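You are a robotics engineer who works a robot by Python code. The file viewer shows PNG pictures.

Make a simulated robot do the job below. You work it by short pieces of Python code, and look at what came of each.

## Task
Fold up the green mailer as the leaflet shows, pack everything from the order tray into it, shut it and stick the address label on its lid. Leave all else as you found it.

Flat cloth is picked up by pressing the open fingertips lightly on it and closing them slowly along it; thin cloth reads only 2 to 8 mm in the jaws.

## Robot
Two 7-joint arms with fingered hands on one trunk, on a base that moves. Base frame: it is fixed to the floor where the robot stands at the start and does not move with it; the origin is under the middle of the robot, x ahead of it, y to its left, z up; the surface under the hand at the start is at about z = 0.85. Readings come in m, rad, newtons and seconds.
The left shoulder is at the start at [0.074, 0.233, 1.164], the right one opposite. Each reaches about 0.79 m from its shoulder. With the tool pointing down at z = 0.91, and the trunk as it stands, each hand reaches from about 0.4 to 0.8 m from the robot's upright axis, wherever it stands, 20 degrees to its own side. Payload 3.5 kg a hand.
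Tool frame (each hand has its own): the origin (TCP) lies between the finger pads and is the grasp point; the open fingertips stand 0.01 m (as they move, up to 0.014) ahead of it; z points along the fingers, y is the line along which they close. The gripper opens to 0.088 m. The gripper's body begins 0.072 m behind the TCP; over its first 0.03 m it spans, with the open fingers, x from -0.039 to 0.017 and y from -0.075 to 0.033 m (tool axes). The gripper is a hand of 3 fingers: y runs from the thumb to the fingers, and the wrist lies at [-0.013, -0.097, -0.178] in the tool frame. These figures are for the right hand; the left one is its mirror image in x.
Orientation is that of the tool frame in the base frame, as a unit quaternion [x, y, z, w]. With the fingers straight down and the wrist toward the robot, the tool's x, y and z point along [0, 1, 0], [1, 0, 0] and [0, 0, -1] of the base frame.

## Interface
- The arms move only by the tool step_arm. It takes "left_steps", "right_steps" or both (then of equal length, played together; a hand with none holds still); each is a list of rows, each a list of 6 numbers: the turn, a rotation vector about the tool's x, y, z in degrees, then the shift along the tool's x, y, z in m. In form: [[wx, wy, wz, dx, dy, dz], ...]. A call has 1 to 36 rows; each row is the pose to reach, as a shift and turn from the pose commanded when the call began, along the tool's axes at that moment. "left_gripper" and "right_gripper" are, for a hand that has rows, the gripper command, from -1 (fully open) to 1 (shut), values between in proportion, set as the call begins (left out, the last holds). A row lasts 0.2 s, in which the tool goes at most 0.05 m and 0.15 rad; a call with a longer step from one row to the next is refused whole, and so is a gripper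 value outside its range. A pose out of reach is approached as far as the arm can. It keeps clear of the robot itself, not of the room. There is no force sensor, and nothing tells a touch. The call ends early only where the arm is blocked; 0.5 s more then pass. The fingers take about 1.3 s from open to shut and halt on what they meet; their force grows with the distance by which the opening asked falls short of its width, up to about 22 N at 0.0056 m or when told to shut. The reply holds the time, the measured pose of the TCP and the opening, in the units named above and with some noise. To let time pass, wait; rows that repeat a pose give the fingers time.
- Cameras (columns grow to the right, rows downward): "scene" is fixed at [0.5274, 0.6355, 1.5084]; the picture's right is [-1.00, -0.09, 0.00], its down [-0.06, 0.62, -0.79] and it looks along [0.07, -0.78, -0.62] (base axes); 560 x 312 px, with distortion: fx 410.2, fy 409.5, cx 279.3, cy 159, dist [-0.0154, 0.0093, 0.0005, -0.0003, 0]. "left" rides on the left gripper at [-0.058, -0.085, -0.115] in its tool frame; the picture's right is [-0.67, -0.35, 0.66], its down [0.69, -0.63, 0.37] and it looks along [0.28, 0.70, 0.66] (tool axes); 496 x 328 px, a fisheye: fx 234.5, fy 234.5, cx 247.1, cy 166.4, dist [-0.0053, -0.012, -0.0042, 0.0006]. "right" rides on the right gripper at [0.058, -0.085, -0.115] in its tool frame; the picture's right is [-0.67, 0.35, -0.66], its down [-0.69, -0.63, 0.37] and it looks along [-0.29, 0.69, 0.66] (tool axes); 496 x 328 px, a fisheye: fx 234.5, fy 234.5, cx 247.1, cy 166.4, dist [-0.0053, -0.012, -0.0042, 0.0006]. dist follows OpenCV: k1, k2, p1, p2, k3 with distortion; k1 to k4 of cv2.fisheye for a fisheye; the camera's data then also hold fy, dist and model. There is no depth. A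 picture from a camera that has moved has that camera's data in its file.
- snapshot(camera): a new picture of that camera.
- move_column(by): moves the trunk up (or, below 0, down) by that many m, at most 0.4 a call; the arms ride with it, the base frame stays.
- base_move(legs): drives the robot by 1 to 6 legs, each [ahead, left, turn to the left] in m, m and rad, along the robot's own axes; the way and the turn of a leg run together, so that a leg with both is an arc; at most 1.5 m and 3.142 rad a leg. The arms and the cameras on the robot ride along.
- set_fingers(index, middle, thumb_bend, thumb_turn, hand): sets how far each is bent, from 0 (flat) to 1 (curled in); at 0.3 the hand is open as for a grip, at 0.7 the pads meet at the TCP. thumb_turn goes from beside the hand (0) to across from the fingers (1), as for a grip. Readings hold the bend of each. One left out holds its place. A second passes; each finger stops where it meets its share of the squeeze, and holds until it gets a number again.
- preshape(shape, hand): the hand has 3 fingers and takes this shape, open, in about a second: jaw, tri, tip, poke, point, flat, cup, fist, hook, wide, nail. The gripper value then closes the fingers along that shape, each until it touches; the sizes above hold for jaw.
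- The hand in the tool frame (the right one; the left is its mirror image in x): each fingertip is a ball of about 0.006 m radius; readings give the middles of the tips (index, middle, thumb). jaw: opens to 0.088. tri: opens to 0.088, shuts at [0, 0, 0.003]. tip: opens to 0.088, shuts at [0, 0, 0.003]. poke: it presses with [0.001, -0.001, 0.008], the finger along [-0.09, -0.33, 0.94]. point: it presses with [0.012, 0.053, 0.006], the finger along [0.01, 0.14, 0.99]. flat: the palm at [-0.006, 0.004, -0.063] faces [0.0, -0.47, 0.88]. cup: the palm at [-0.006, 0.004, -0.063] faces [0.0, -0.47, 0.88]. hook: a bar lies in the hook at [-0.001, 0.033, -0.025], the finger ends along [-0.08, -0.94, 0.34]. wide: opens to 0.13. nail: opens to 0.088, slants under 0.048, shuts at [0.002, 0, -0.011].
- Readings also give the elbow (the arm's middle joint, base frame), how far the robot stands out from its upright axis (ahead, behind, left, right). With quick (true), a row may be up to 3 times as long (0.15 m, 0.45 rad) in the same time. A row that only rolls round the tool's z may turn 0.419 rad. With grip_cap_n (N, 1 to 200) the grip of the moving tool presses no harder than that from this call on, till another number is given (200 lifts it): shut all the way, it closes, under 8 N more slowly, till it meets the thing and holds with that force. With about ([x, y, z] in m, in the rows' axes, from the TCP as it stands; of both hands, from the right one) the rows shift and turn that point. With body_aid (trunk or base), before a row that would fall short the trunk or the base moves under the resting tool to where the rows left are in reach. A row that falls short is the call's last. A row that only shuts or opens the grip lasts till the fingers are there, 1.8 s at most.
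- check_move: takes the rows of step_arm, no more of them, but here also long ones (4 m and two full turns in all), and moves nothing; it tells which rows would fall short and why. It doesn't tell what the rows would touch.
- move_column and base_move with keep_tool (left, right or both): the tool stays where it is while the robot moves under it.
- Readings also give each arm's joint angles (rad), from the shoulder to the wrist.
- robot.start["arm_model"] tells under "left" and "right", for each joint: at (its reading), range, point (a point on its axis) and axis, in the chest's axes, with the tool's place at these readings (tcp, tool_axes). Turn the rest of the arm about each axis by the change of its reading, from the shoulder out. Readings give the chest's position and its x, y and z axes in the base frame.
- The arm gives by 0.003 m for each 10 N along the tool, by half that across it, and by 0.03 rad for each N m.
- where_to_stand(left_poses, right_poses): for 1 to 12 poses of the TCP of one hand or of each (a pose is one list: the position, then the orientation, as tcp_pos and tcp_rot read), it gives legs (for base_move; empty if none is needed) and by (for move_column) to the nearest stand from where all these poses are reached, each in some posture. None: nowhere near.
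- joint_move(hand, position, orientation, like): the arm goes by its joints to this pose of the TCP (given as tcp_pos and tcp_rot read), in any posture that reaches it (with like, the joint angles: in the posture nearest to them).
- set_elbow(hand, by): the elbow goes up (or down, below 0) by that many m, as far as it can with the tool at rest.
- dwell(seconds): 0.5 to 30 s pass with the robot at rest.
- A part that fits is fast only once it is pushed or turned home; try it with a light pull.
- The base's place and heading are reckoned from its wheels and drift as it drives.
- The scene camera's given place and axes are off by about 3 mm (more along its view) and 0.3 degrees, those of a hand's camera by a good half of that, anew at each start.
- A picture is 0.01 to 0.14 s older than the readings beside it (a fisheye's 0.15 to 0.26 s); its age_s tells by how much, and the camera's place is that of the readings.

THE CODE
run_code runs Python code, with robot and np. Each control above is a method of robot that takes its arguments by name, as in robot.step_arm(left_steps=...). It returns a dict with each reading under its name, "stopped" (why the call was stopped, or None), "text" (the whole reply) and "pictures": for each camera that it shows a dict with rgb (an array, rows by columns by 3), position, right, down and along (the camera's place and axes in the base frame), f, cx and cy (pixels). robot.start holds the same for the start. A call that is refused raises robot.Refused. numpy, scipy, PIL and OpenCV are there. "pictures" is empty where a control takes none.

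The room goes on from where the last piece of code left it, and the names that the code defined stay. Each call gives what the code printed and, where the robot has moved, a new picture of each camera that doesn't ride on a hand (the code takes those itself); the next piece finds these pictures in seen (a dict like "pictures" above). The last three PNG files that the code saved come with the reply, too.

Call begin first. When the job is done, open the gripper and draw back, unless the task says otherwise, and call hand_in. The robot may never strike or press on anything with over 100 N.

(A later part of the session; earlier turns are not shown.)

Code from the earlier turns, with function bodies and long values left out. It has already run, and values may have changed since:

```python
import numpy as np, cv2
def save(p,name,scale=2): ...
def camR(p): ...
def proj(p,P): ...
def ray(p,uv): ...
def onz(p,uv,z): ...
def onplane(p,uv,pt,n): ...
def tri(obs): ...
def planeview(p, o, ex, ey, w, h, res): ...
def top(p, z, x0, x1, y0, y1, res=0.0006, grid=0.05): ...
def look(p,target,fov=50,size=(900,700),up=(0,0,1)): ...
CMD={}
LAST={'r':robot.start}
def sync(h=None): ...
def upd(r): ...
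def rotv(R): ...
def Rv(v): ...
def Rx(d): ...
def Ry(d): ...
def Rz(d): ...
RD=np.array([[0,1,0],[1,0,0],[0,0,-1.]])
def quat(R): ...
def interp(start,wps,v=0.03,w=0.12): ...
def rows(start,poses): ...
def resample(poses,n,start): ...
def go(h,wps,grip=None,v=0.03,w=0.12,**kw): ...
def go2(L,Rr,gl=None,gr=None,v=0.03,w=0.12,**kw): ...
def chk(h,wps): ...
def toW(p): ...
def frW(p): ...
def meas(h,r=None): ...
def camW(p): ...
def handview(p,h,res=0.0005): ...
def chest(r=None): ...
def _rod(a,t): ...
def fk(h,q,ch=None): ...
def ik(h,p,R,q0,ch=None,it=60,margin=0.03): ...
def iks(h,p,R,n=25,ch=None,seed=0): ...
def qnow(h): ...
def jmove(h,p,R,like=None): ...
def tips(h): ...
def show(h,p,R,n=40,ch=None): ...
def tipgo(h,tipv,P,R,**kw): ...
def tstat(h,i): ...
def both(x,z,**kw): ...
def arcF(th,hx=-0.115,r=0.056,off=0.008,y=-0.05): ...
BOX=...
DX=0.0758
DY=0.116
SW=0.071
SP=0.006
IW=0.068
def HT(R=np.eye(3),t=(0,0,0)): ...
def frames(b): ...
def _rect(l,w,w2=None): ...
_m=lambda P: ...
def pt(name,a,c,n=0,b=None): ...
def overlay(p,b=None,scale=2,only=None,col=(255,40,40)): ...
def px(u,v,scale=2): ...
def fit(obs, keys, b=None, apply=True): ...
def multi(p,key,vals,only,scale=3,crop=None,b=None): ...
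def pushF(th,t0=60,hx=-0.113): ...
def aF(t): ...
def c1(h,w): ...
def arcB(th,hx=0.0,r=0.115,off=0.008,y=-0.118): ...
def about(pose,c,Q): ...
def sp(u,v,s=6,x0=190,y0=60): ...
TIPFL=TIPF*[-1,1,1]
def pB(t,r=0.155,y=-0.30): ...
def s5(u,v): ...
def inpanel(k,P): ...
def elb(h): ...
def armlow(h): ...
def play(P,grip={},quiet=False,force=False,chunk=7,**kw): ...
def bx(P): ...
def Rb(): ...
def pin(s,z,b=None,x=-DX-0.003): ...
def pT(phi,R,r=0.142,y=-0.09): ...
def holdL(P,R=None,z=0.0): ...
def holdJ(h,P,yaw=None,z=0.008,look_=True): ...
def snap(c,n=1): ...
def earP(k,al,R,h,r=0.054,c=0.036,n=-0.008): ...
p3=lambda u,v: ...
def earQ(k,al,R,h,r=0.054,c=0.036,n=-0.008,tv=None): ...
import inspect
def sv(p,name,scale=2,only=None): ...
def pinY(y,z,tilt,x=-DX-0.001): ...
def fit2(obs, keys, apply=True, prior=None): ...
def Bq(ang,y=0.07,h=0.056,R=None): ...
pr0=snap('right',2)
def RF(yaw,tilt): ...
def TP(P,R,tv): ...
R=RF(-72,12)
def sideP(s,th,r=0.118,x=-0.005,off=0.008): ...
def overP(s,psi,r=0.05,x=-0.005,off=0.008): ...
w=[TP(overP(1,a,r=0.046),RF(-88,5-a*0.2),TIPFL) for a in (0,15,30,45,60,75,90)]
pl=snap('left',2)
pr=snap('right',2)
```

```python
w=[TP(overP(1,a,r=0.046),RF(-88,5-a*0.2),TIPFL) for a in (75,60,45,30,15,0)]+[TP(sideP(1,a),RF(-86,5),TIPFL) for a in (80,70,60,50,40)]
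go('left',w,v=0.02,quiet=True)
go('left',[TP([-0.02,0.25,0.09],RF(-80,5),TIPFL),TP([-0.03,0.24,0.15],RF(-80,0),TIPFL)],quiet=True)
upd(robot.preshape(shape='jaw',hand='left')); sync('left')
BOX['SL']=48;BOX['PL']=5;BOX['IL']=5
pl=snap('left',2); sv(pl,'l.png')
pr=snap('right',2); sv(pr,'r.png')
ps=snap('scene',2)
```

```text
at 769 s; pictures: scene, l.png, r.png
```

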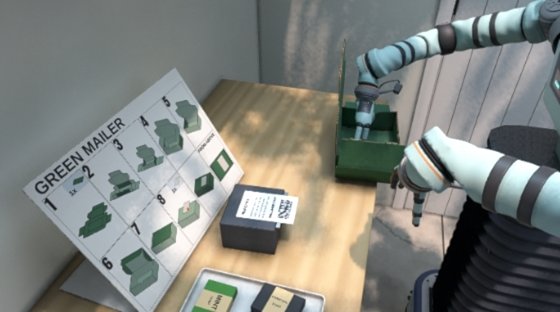

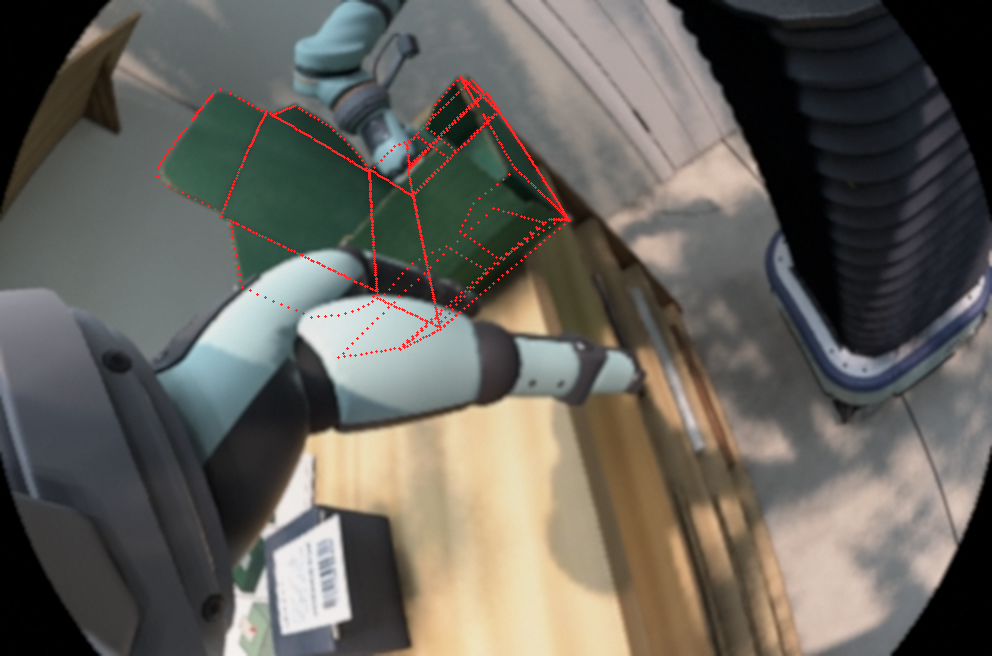

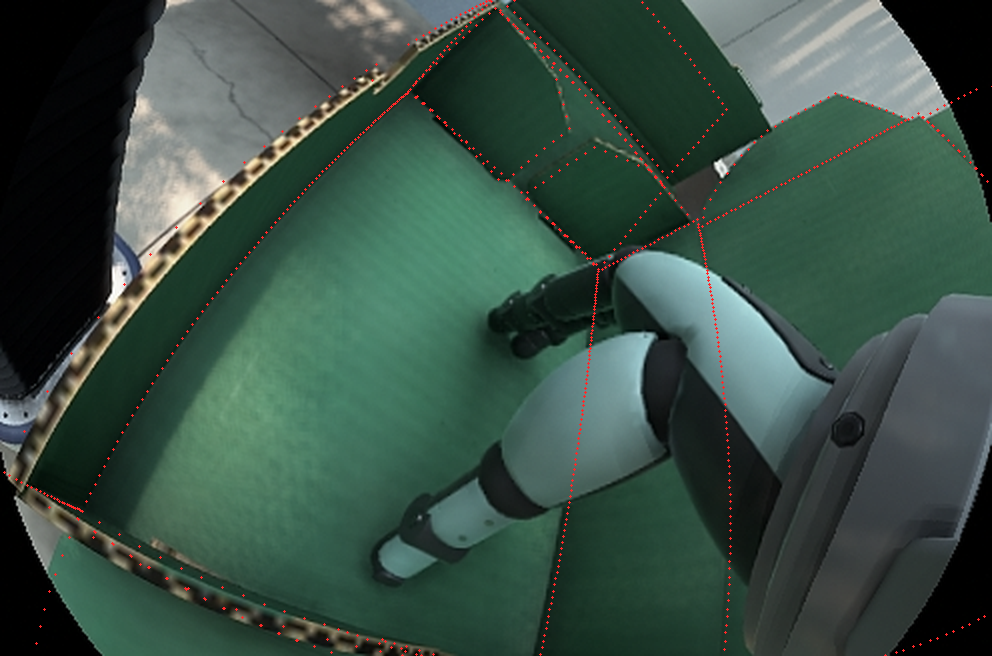

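```python
print(pt('IL',IW,0.0725),pt('SL',SW,DX))
fit2([(pr,'IL',IW,-0.0725,771,130),(pl,'IL',IW,0.0725,452,133),(pr,'SL',SW,-DX,668,188)],['SL','IL'])
sv(pr,'r.png',only=['SL','IL','PL'])
P=CMD['left']; go('left',[P,P],grip=-1,quiet=True); upd(robot.dwell(seconds=0.6))
print(LAST['r']['left_fingertips'],LAST['r']['left_bend'])
pl=snap('left',2); sv(pl,'l.png',only=['SL','IL','PL'])
```

```text
[-0.201  0.218  0.116] [-0.201  0.178  0.054]
{'SL': 58.1174, 'IL': 36.5725} res [0.6 1.4 1.  2.4 3.4 0.3]
[[-0.0053, 0.0499, 0.0018], [0.0091, 0.0502, 0.0023], [0.0001, -0.0492, 0.0009]] [0.3, 0.3, 0.35, 0.97]
at 773 s; pictures: scene, r.png, l.png
```

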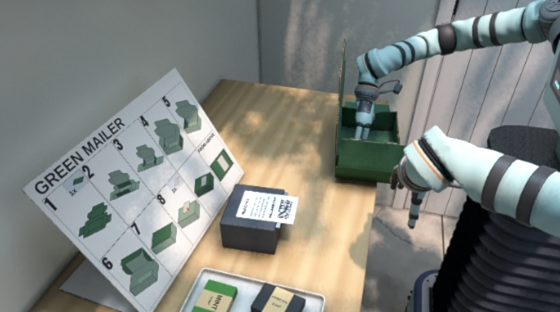

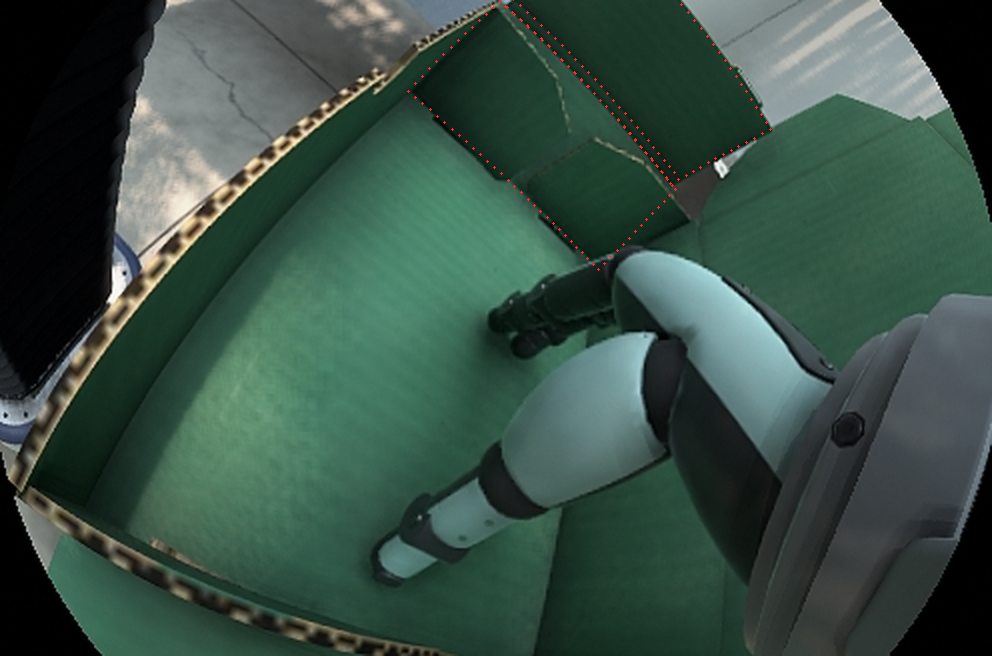

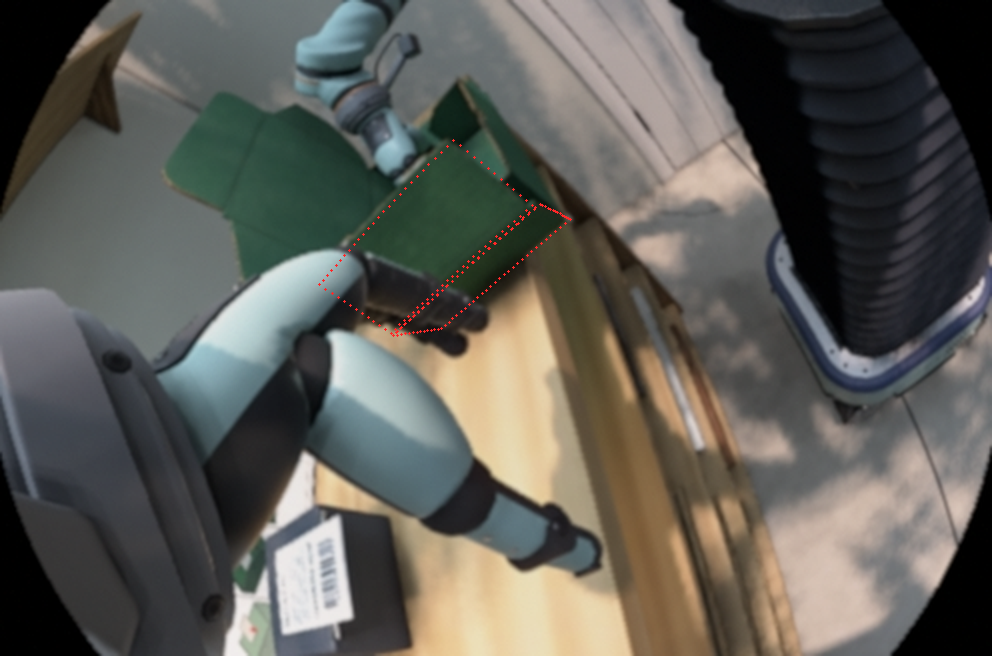

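```python
def rollTip(th,psi,r=0.045,off=0.0075):
    t,a,m=np.radians([th,th+psi,th+psi/2])
    H=SW*np.array([np.cos(t),np.sin(t)])+SP*np.array([np.cos(m),np.sin(m)])
    return H+r*np.array([np.cos(a),np.sin(a)])+off*np.array([np.sin(a),-np.cos(a)])
def rollPose(s,tip,thumb,x=0.0):
    d=np.linalg.norm(tip-thumb); tilt=np.degrees(np.arctan2(tip[1]-thumb[1],thumb[0]-tip[0]))
    R=Rb()@Rz(-90*s)@Ry(-tilt)@RD; m=(tip+thumb)/2
    return (bx([x,s*(DY+m[0]),m[1]])-R@np.array([0,0,0.005]),R), float(np.clip(1-2*(d-0.012)/0.088,-1,1))
def roll1(s,th,psi):
    tip=rollTip(th,psi); return rollPose(s,tip,tip+0.066*np.array([np.cos(np.radians(26)),-np.sin(np.radians(26))]))
def roll2(s,psi,ut=0.0095):
    tip=rollTip(90,psi); zt=np.interp(psi,[90,120,150,165,180],[0.054,0.042,0.032,0.029,0.027])
    return rollPose(s,tip,np.array([ut,zt]))
w=[roll1(1,th,ps_)[0] for th,ps_ in ((45,42),(52,42),(60,45),(68,50),(75,55),(83,62),(90,70),(90,80),(90,90))]
g=roll1(1,45,42)[1]; print(g,[round(roll2(1,a)[1],2) for a in range(90,181,10)])
print(c1('left',w+[roll2(1,a)[0] for a in range(90,181,10)]))
go('left',w[:1],grip=g,grip_cap_n=6)
print(tips('left'),LAST['r']['left_fingertips'])
go('left',w[1:],v=0.012)
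BOX['SL']=90;BOX['PL']=45;BOX['IL']=45
pl=snap('left',2); sv(pl,'l.png')
pr=snap('right',2); sv(pr,'r.png')
```

```text
-0.22727272727272751 [-0.21, -0.19, -0.15, -0.08, 0.01, 0.13, 0.26, 0.41, 0.58, 0.75]
every row is in reach
left at [-0.128  0.232  0.09 ] err [ 1.5  0.3 -0.8] deg [ 0.1  0.1 -0.2] w 0.0537 elb [-0.38  0.53  0.22] q [ 0.7  1.1 -0.6  1.7  2.6 -1.1 -0.9]
[[-0.13   0.2    0.102]
 [-0.116  0.2    0.102]
 [-0.131  0.262  0.074]] [[-0.005, 0.0331, 0.0036], [0.0094, 0.0344, 0.004], [0.0, -0.0344, 0.0019]]
left at [-0.119  0.121  0.075] err [0.5 0.7 1.1] deg [-0.2  0.  -0.3] w 0.0526 elb [-0.33  0.48  0.2 ] q [ 0.8  0.9 -0.8  1.7  2.3 -0.9 -0.8]
at 782 s; pictures: scene, l.png, r.png
```

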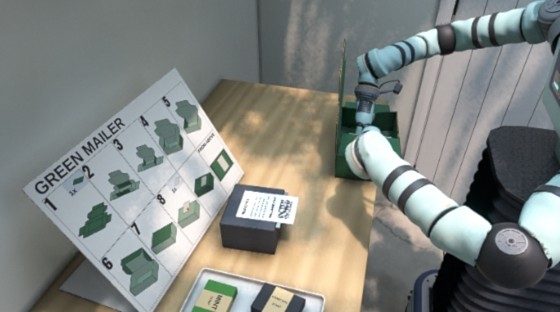

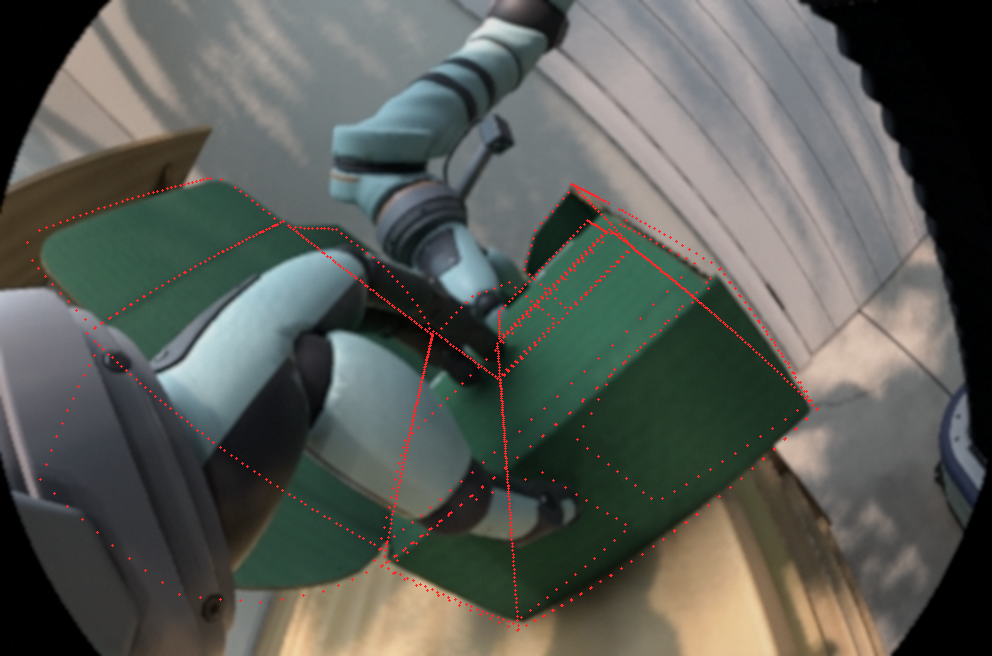

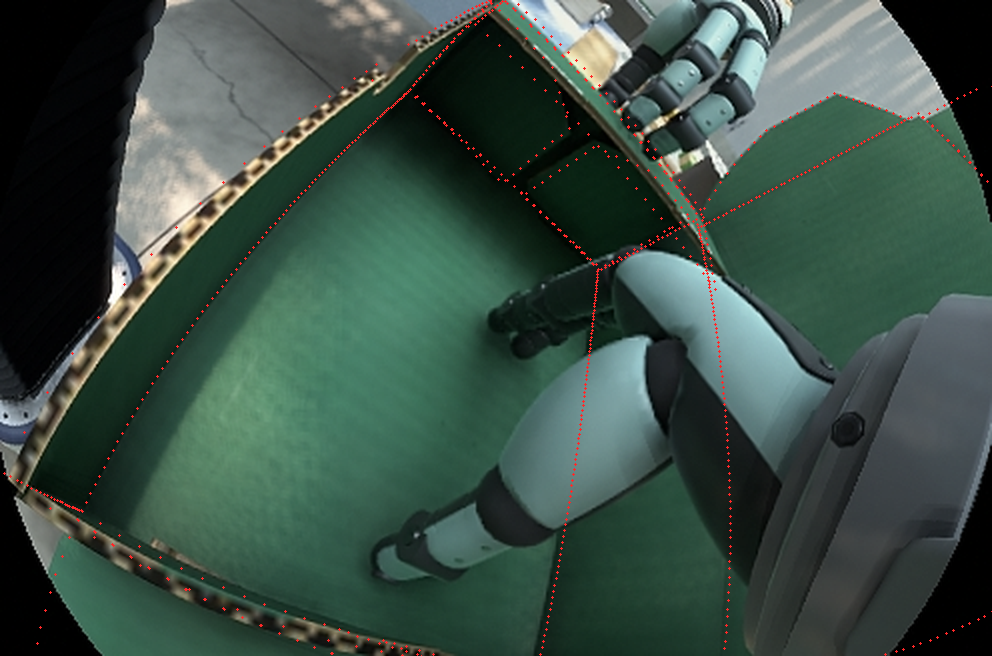

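```python
for a in (105,118,130,142):
    P,g=roll2(1,a); go('left',[P],grip=g,v=0.008,quiet=True)
    print(a,round(g,2),LAST['r']['left_grip_width'],((meas('left')[0]-P[0])*1000).round(1),[ (np.linalg.inv(frames(BOX)['0'])@np.r_[t,1])[:3].round(3).tolist() for t in tips('left')[1:]])
BOX['PL']=71;BOX['IL']=71
pl=snap('left',2); sv(pl,'l.png')
pr=snap('right',2); sv(pr,'r.png')
```

```text
105 -0.17 0.052 [2.5 0.7 2.2] [[0.011, 0.066, 0.075], [0.003, 0.128, 0.053]]
118 -0.1 0.0477 [2.1 1.8 2.1] [[0.012, 0.069, 0.064], [0.002, 0.127, 0.048]]
130 0.01 0.0432 [ 1.1 -0.9  1.3] [[0.01, 0.069, 0.054], [0.001, 0.123, 0.043]]
142 0.15 0.0377 [ 2.  -1.   1.9] [[0.01, 0.074, 0.047], [0.002, 0.122, 0.039]]
at 786 s; pictures: scene, l.png, r.png
```

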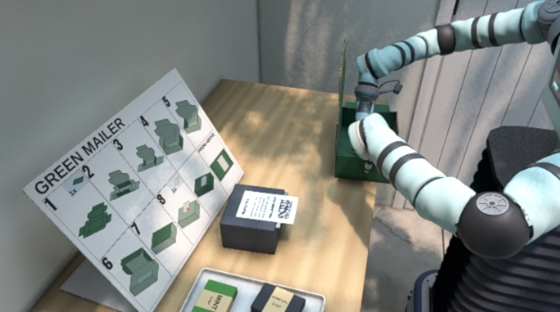

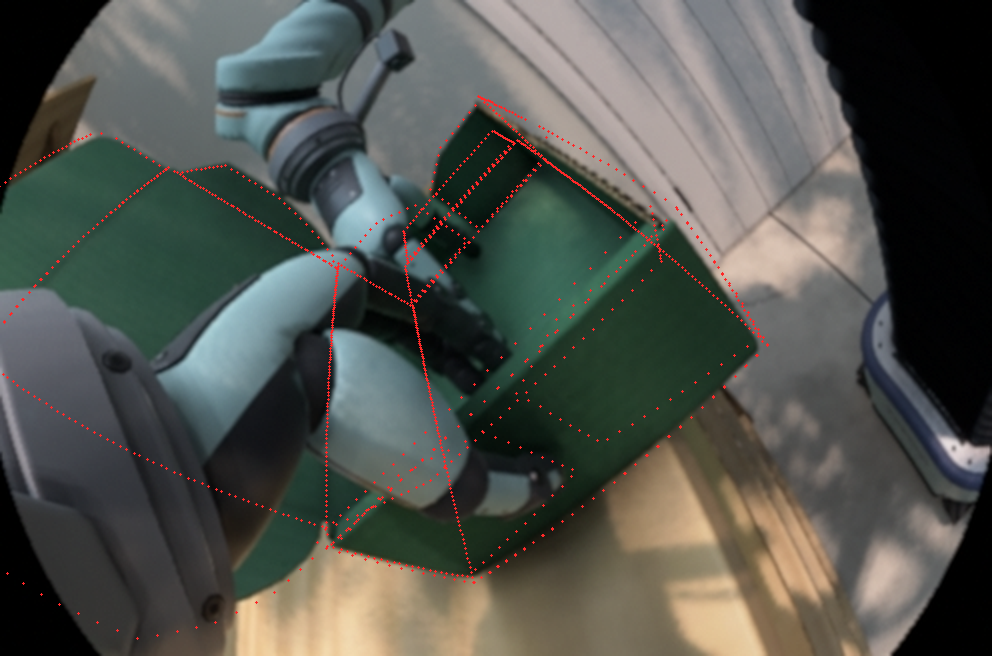

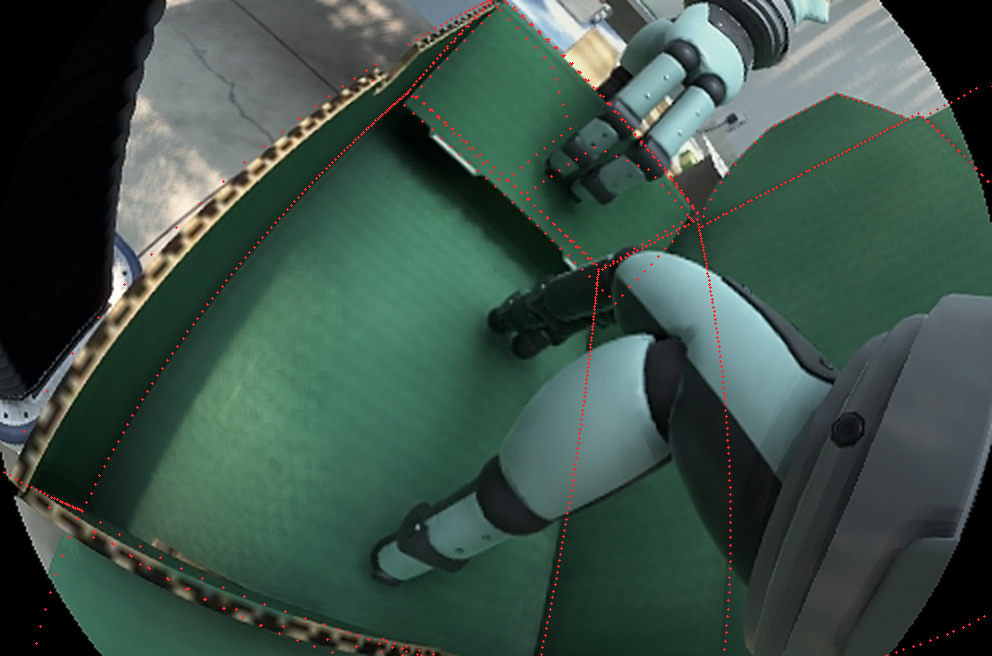

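```python
def inbox(P): return (np.linalg.inv(frames(BOX)['0'])@np.r_[P,1])[:3]
for a in (153,163,172,180):
    P,g=roll2(1,a,ut=0.008); go('left',[P,P],grip=g,v=0.008,quiet=True,grip_cap_n=10)
    print(a,round(g,2),LAST['r']['left_grip_width'],((meas('left')[0]-P[0])*1000).round(1),[inbox(t).round(3).tolist() for t in tips('left')[1:]])
    if a==163: pr1=snap('right',2)
BOX['PL']=90;BOX['IL']=90
save(pr1,'r1.png')
pl=snap('left',2); save(pl,'l.png')
pr=snap('right',2); save(pr,'r.png')
```

```text
153 0.34 0.0341 [ 1.5 -0.3  1.9] [[0.01, 0.079, 0.04], [0.002, 0.122, 0.036]]
163 0.49 0.0238 [1.6 0.6 1.8] [[0.011, 0.09, 0.036], [0.001, 0.12, 0.036]]
172 0.64 0.0216 [ 1.3 -2.1  4.1] [[0.01, 0.09, 0.034], [0.001, 0.12, 0.036]]
180 0.78 0.0218 [ 1.1 -3.8  4.9] [[0.01, 0.09, 0.033], [0.0, 0.121, 0.036]]
at 790 s; pictures: scene, r1.png, l.png, r.png
```

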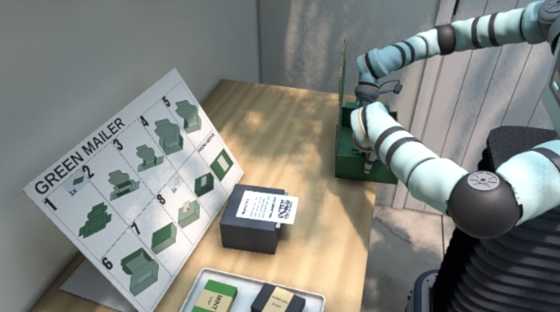

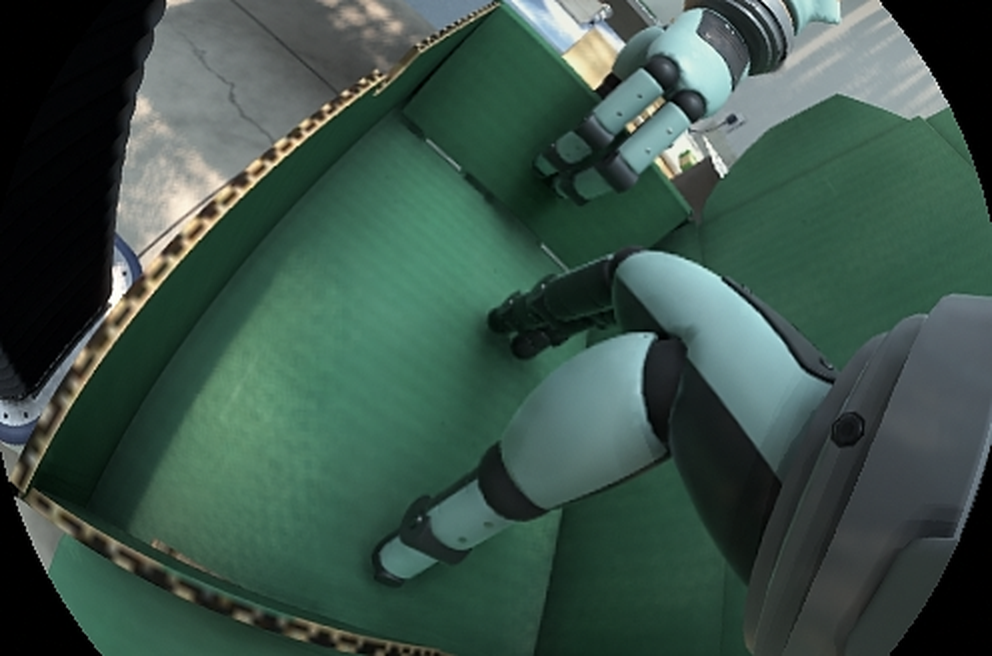

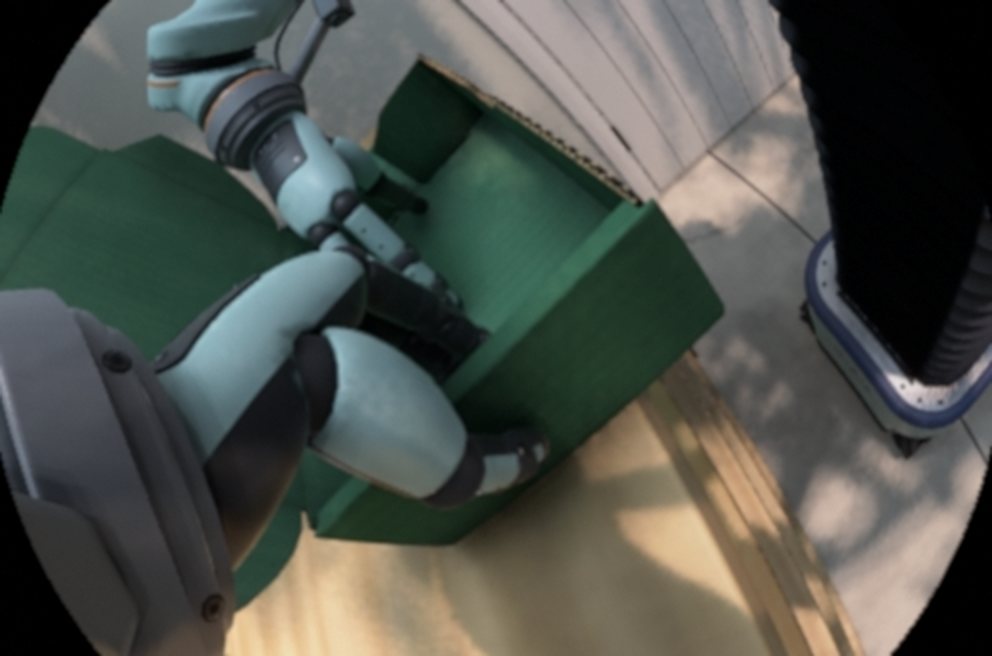

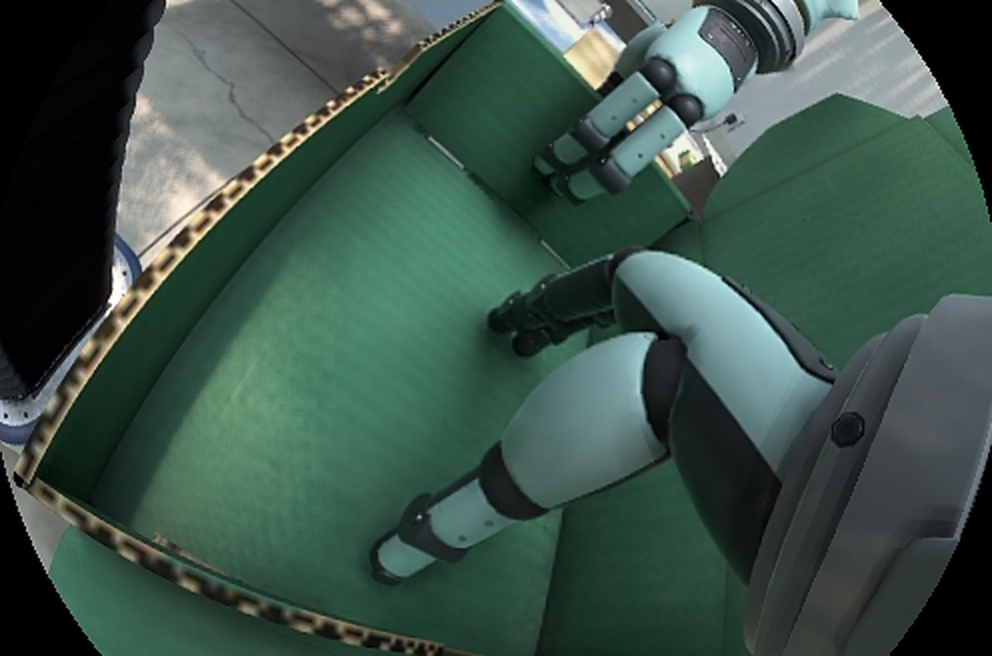

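```python
p,R=meas('left'); P=(p+[0,0.001,0.002],CMD['left'][1])
go('left',[P,P],quiet=True)
print(LAST['r']['left_grip_width'],[inbox(t).round(3).tolist() for t in tips('left')])
go('left',[P,P,P],grip=0.9,grip_cap_n=22,quiet=True)
upd(robot.dwell(seconds=0.6))
print(LAST['r']['left_grip_width'],((meas('left')[0]-P[0])*1000).round(1),[inbox(t).round(3).tolist() for t in tips('left')])
pl=snap('left',2); save(pl,'l.png')
pr=snap('right',2); save(pr,'r.png')
```

```text
0.0204 [[-0.004, 0.092, 0.034], [0.01, 0.09, 0.035], [0.001, 0.12, 0.036]]
0.0176 [ 0.3 -1.9 -0.4] [[-0.005, 0.093, 0.034], [0.01, 0.091, 0.034], [-0.001, 0.118, 0.037]]
at 792 s; pictures: scene, l.png, r.png
```

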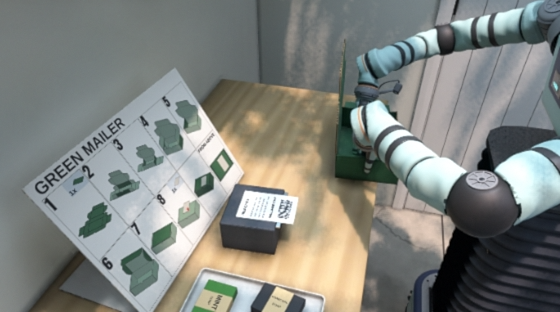

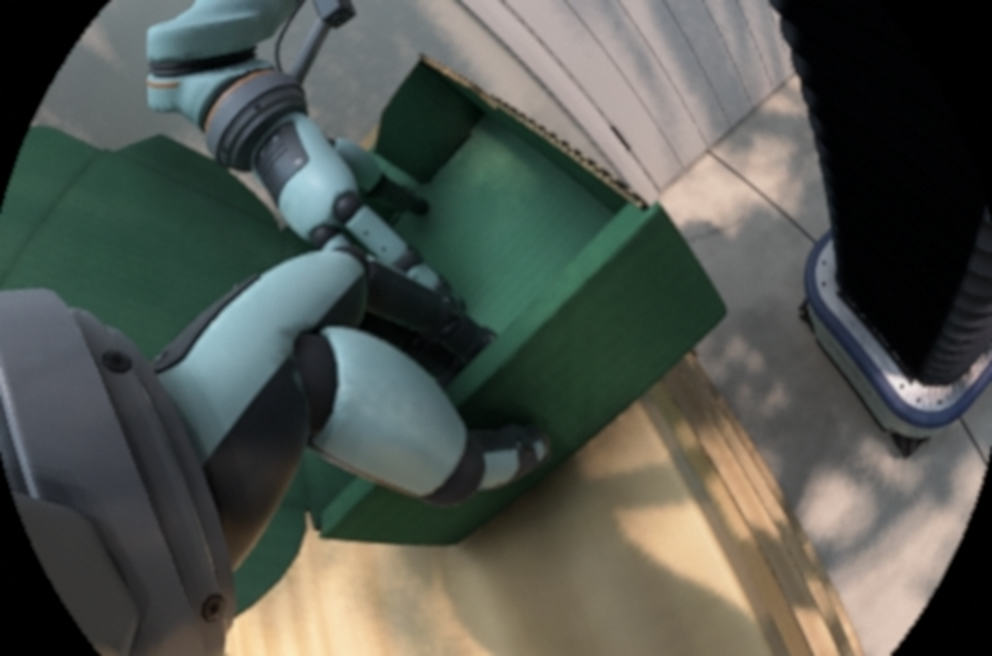

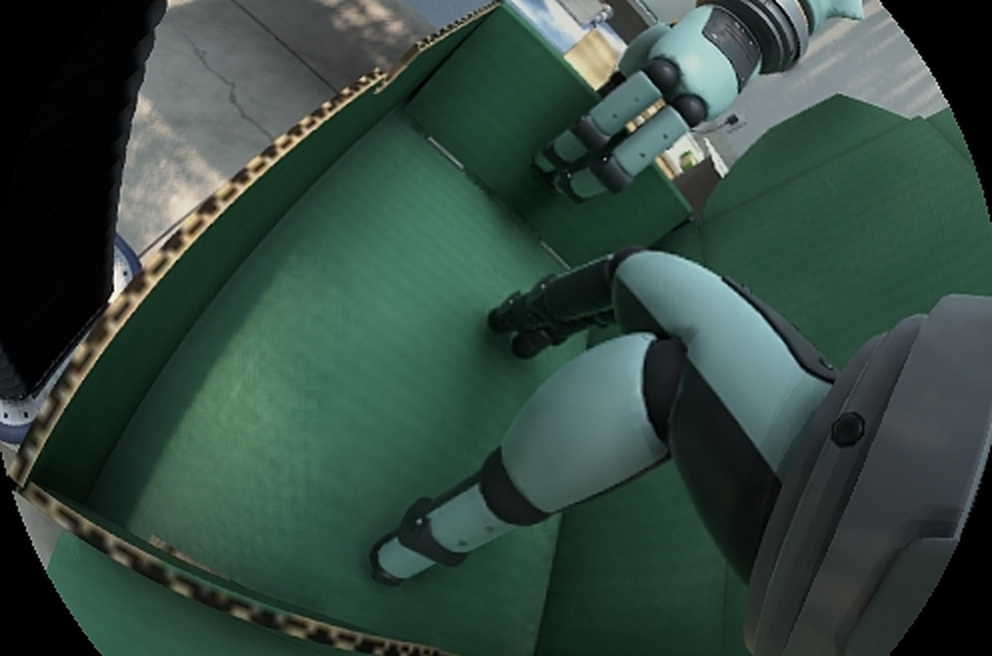

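```python
pr=snap('right',6)
for uv in [(428,138),(464,168),(541,240)]:
    print(uv,[inbox(onz(pr,*px(*uv),z)).round(4) if False else None for z in (0.002,)])
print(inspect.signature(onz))
import PIL.Image as PI
def crop(p,x0,y0,x1,y1,s=4,gain=1.0,gam=1.0):
    a=p['rgb'][y0//2:y1//2,x0//2:x1//2].astype(float); a=255*(np.clip(a*gain/255,0,1))**gam
    return np.array(PI.fromarray(a.astype(np.uint8)).resize((a.shape[1]*s,a.shape[0]*s),PI.LANCZOS))
save(crop(pr,360,0,740,300,5,1.3,0.75),'r.png',1)
pl=snap('left',6)
save(crop(pl,440,120,760,400,5,1.3,0.75),'l.png',1)
```

```text
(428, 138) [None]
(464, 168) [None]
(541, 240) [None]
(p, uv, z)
at 792 s; pictures: r.png, l.png
```

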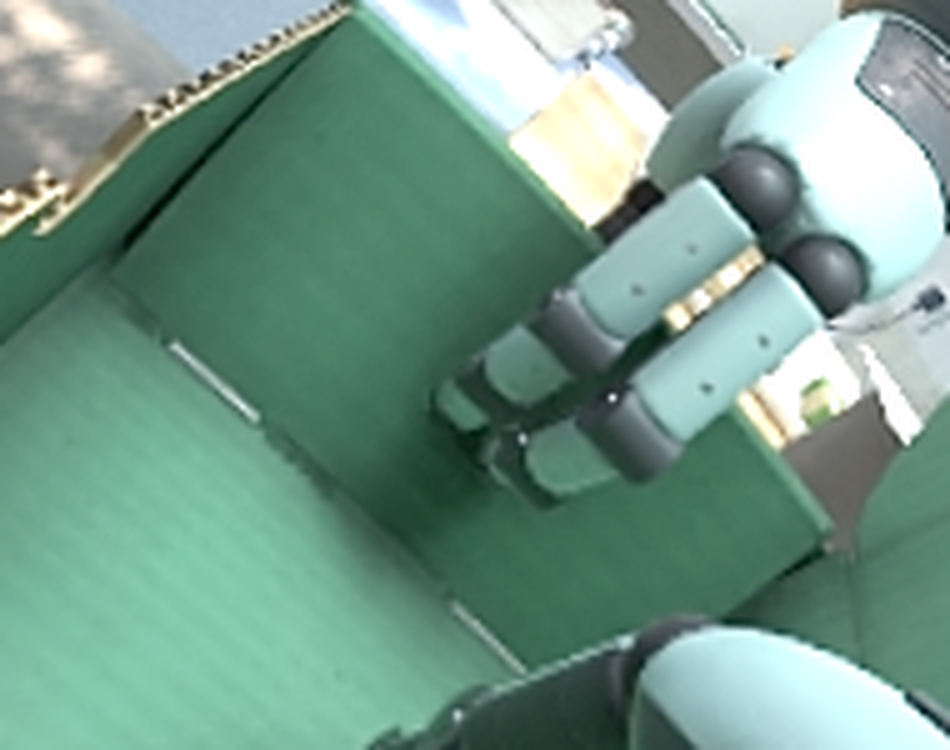

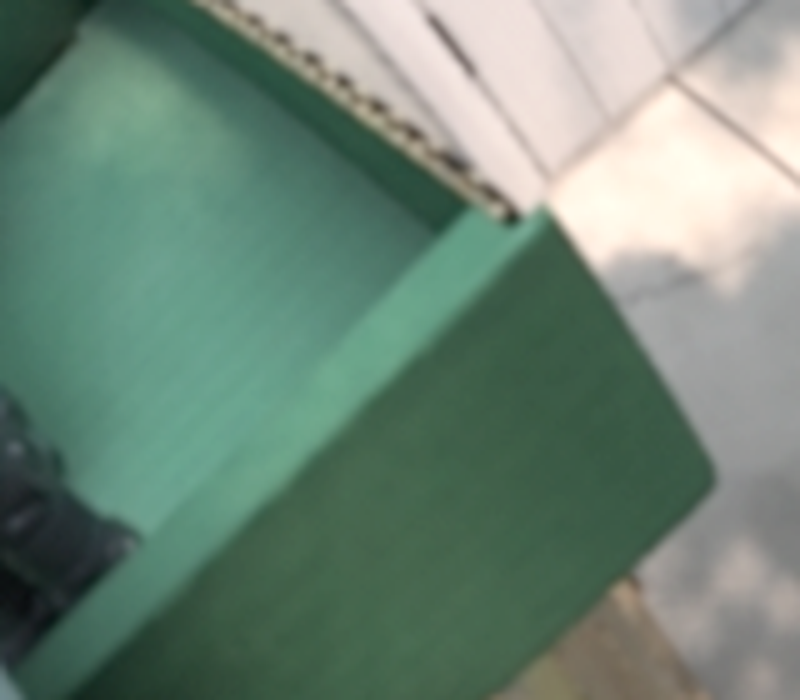

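```python
def c2(u,v,s,x0,y0): return px(x0+u*2/s,y0+v*2/s)
for nm,uv,z in [('tabF a',(173,344),0.003),('tabF b',(259,421),0.003),('tabB a',(453,603),0.003),('flap corner',(110,272),0.004),('top back',(830,528),0.072),('top front',(357,5),0.072)]:
    P=onz(pr,c2(*uv,5,360,0),z); print(nm,inbox(P).round(4))
pr0_=pr0
for nm,uv in [('slot a',(436,116)),('slot b',(478,154)),('slot c',(540,215))]:
    print(nm,inbox(onz(pr,px(*uv),0.002)).round(4))
```

```text
Traceback (most recent call last):
  File "code134", line 3, in <module>
    P=onz(pr,c2(*uv,5,360,0),z); print(nm,inbox(P).round(4))
                                          ~~~~~^^^
  File "code131", line 1, in inbox
    def inbox(P): return (np.linalg.inv(frames(BOX)['0'])@np.r_[P,1])[:3]
                                                          ~~~~~^^^^^
ValueError: all the input arrays must have same number of dimensions, but the array at index 0 has 2 dimension(s) and the array at index 1 has 1 dimension(s)
at 792 s; pictures: none, as the robot has not moved
```

```python
def inbox(P): return (np.linalg.inv(frames(BOX)['0'])@np.r_[np.ravel(P),1])[:3]
for nm,uv,z in [('tabF a',(173,344),0.003),('tabF b',(259,421),0.003),('tabB a',(453,603),0.003),('flap corner',(110,272),0.004),('top back',(830,528),0.072),('top front',(357,5),0.072)]:
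    P=onz(pr,c2(*uv,5,360,0),z); print(nm,inbox(P).round(4))
for nm,uv in [('slot a',(436,116)),('slot b',(478,154)),('slot c',(540,215))]:
    print(nm,inbox(onz(pr,px(*uv),0.002)).round(4))
```

```text
tabF a [-0.051  0.091  0.002]
tabF b [-0.028  0.09   0.002]
tabB a [0.027 0.089 0.002]
flap corner [-0.07   0.094  0.003]
top back [0.069 0.108 0.071]
top front [-0.073  0.111  0.071]
slot a [-0.056  0.113  0.001]
slot b [-0.025  0.113  0.001]
slot c [0.023 0.111 0.001]
at 792 s; pictures: none, as the robot has not moved
```

```python
for k in range(3):
    P=CMD['left']; c=tips('left')[2]
    ax=Rb()@np.array([1.0,0,0]); Q=Rb()@Rx(-5)@Rb().T
    P1=about(P,c,Q)
    go('left',[P1],v=0.004,w=0.03,quiet=True)
    print(LAST['r']['left_grip_width'],((meas('left')[0]-P1[0])*1000).round(1),[inbox(t).round(4).tolist() for t in tips('left')])
    if LAST['r']['left_grip_width']<0.009: break
pr=snap('right',4)
save(crop(pr,360,0,740,300,5,1.3,0.75),'r.png',1)
```

```text
0.0167 [ 1.4  1.  -0.2] [[-0.0039, 0.0961, 0.0357], [0.0117, 0.096, 0.0368], [0.0009, 0.1212, 0.0371]]
0.0146 [ 2.6  0.1 -0.2] [[-0.0036, 0.0976, 0.0385], [0.0135, 0.0963, 0.0384], [0.002, 0.1181, 0.0377]]
0.0098 [ 2.2  1.3 -2. ] [[0.0007, 0.102, 0.0389], [0.0115, 0.1005, 0.0395], [0.0023, 0.119, 0.0357]]
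at 798 s; pictures: scene, r.png
```

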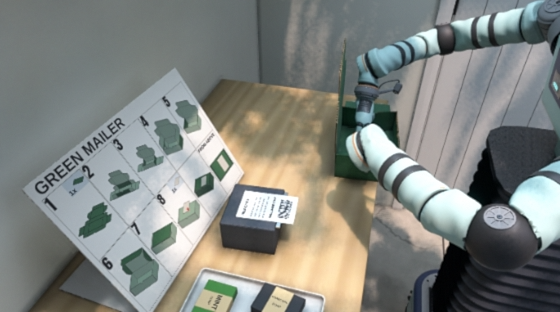

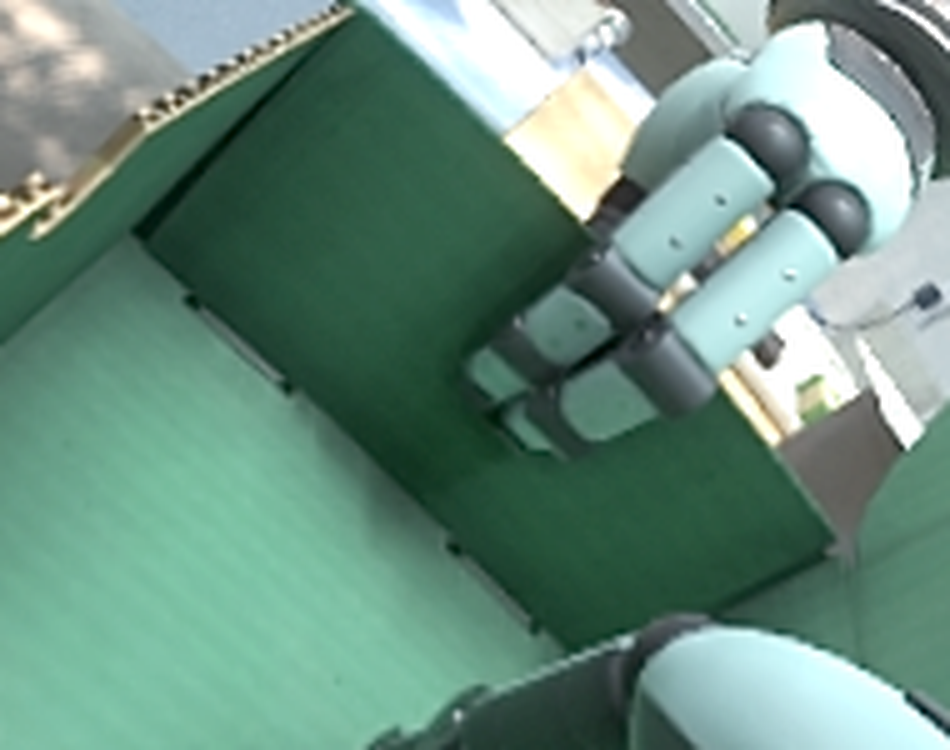

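```python
P=CMD['left']; go('left',[P,P],grip=1,quiet=True)
print(LAST['r']['left_grip_width'])
for k in range(3):
    P=CMD['left']; c=tips('left')[2]
    P1=about(P,c,Rb()@Rx(5)@Rb().T)
    go('left',[P1],v=0.004,w=0.03,quiet=True)
    print(LAST['r']['left_grip_width'],((meas('left')[0]-P1[0])*1000).round(1),[inbox(t).round(4).tolist() for t in tips('left')])
pr=snap('right',4)
save(crop(pr,360,0,740,300,5,1.3,0.75),'r.png',1)
P=CMD['left']; go('left',[P,P],grip=0.2,quiet=True); upd(robot.dwell(seconds=1))
pr=snap('right',4)
save(crop(pr,360,0,740,300,5,1.3,0.75),'r2.png',1)
```

```text
0.0098
0.0088 [ 2.3  0.2 -1.2] [[0.0001, 0.1009, 0.0387], [0.0121, 0.0998, 0.0371], [0.0023, 0.1177, 0.0364]]
0.0088 [ 1.7  0.6 -0.8] [[-0.0005, 0.101, 0.0376], [0.0117, 0.1001, 0.0371], [0.0017, 0.118, 0.0367]]
0.0088 [1.4 0.3 0. ] [[-0.0008, 0.1007, 0.0369], [0.0114, 0.0999, 0.0362], [0.0027, 0.1171, 0.0367]]
at 806 s; pictures: scene, r.png, r2.png
```

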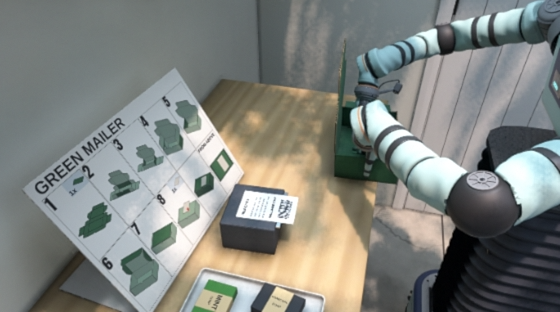

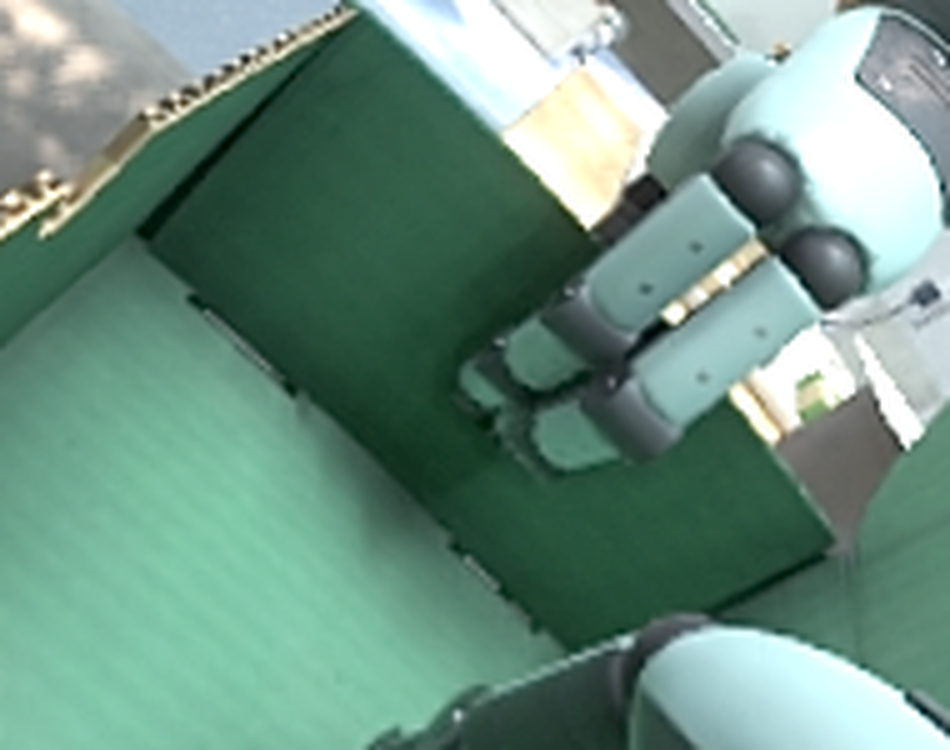

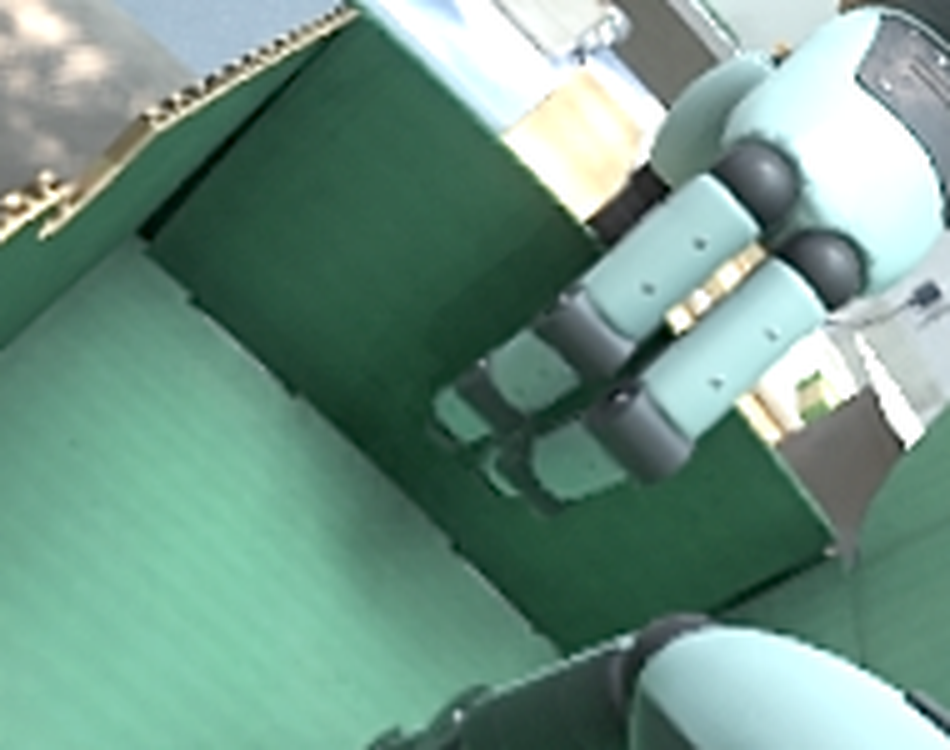

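```python
BOX['FL']=90;BOX['BL']=90
p,R=meas('left'); P=(bx([0.003,0.111,0.034]),Rb()@Rz(-90)@RD)
go('left',[P],quiet=True); go('left',[P,P],grip=1,grip_cap_n=15,quiet=True)
sync('right'); Pr=CMD['right']
go('right',[(Pr[0]+[0,0,0.02],Pr[1]),(Pr[0]+[-0.02,-0.01,0.12],Pr[1]),(Pr[0]+[-0.06,-0.17,0.13],Rz(65)@RD)],quiet=True)
P1=about(P,P[0],Rz(-14))
go('left',[P1],v=0.005,w=0.03)
BOX['yaw']=-5; BOX['x']=-0.13
pr=snap('right',2); sv(pr,'r.png')
```

```text
left at [-0.116  0.132  0.036] err [ 1.5 -0.6  0.9] deg [-0.1 -0.1  0.1] w 0.0047 elb [-0.28  0.44  0.25] q [ 1.1  0.9 -1.1  1.6  2.1 -1.2 -0.6]
at 819 s; pictures: scene, r.png
```

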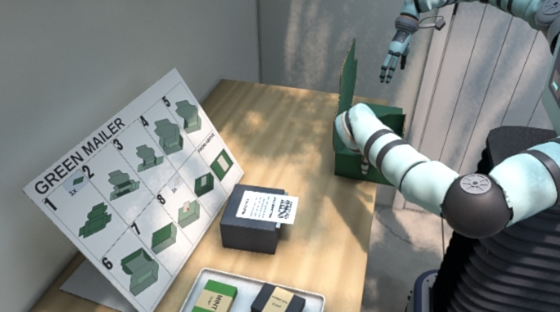

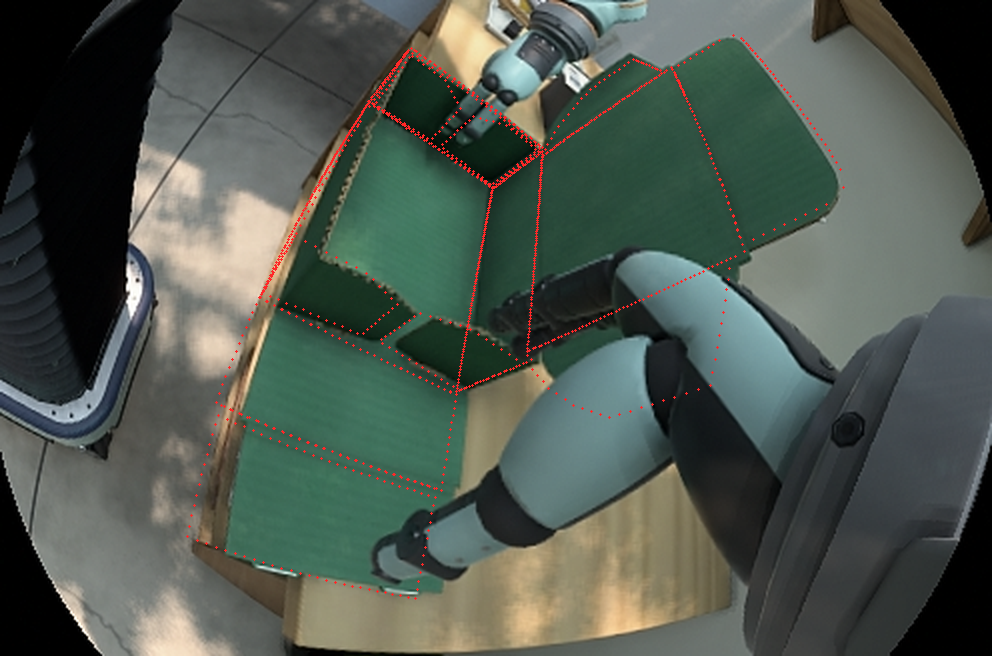

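```python
P=CMD['left']; P1=about(P,P[0],Rz(-4))
go('left',[P1],v=0.005,w=0.03,quiet=True)
go('left',[P1,P1],grip=0.0,quiet=True)
go('left',[(P1[0]+[0,0,0.09],P1[1]),(P1[0]+[-0.01,-0.03,0.10],Rz(-82)@RD)],quiet=True)
P=CMD['left']; go('left',[P,P],grip=-1,quiet=True)
upd(robot.preshape(shape='flat',hand='right')); sync('right')
pr=snap('right',2); sv(pr,'r.png')
```

```text
at 836 s; pictures: scene, r.png
```

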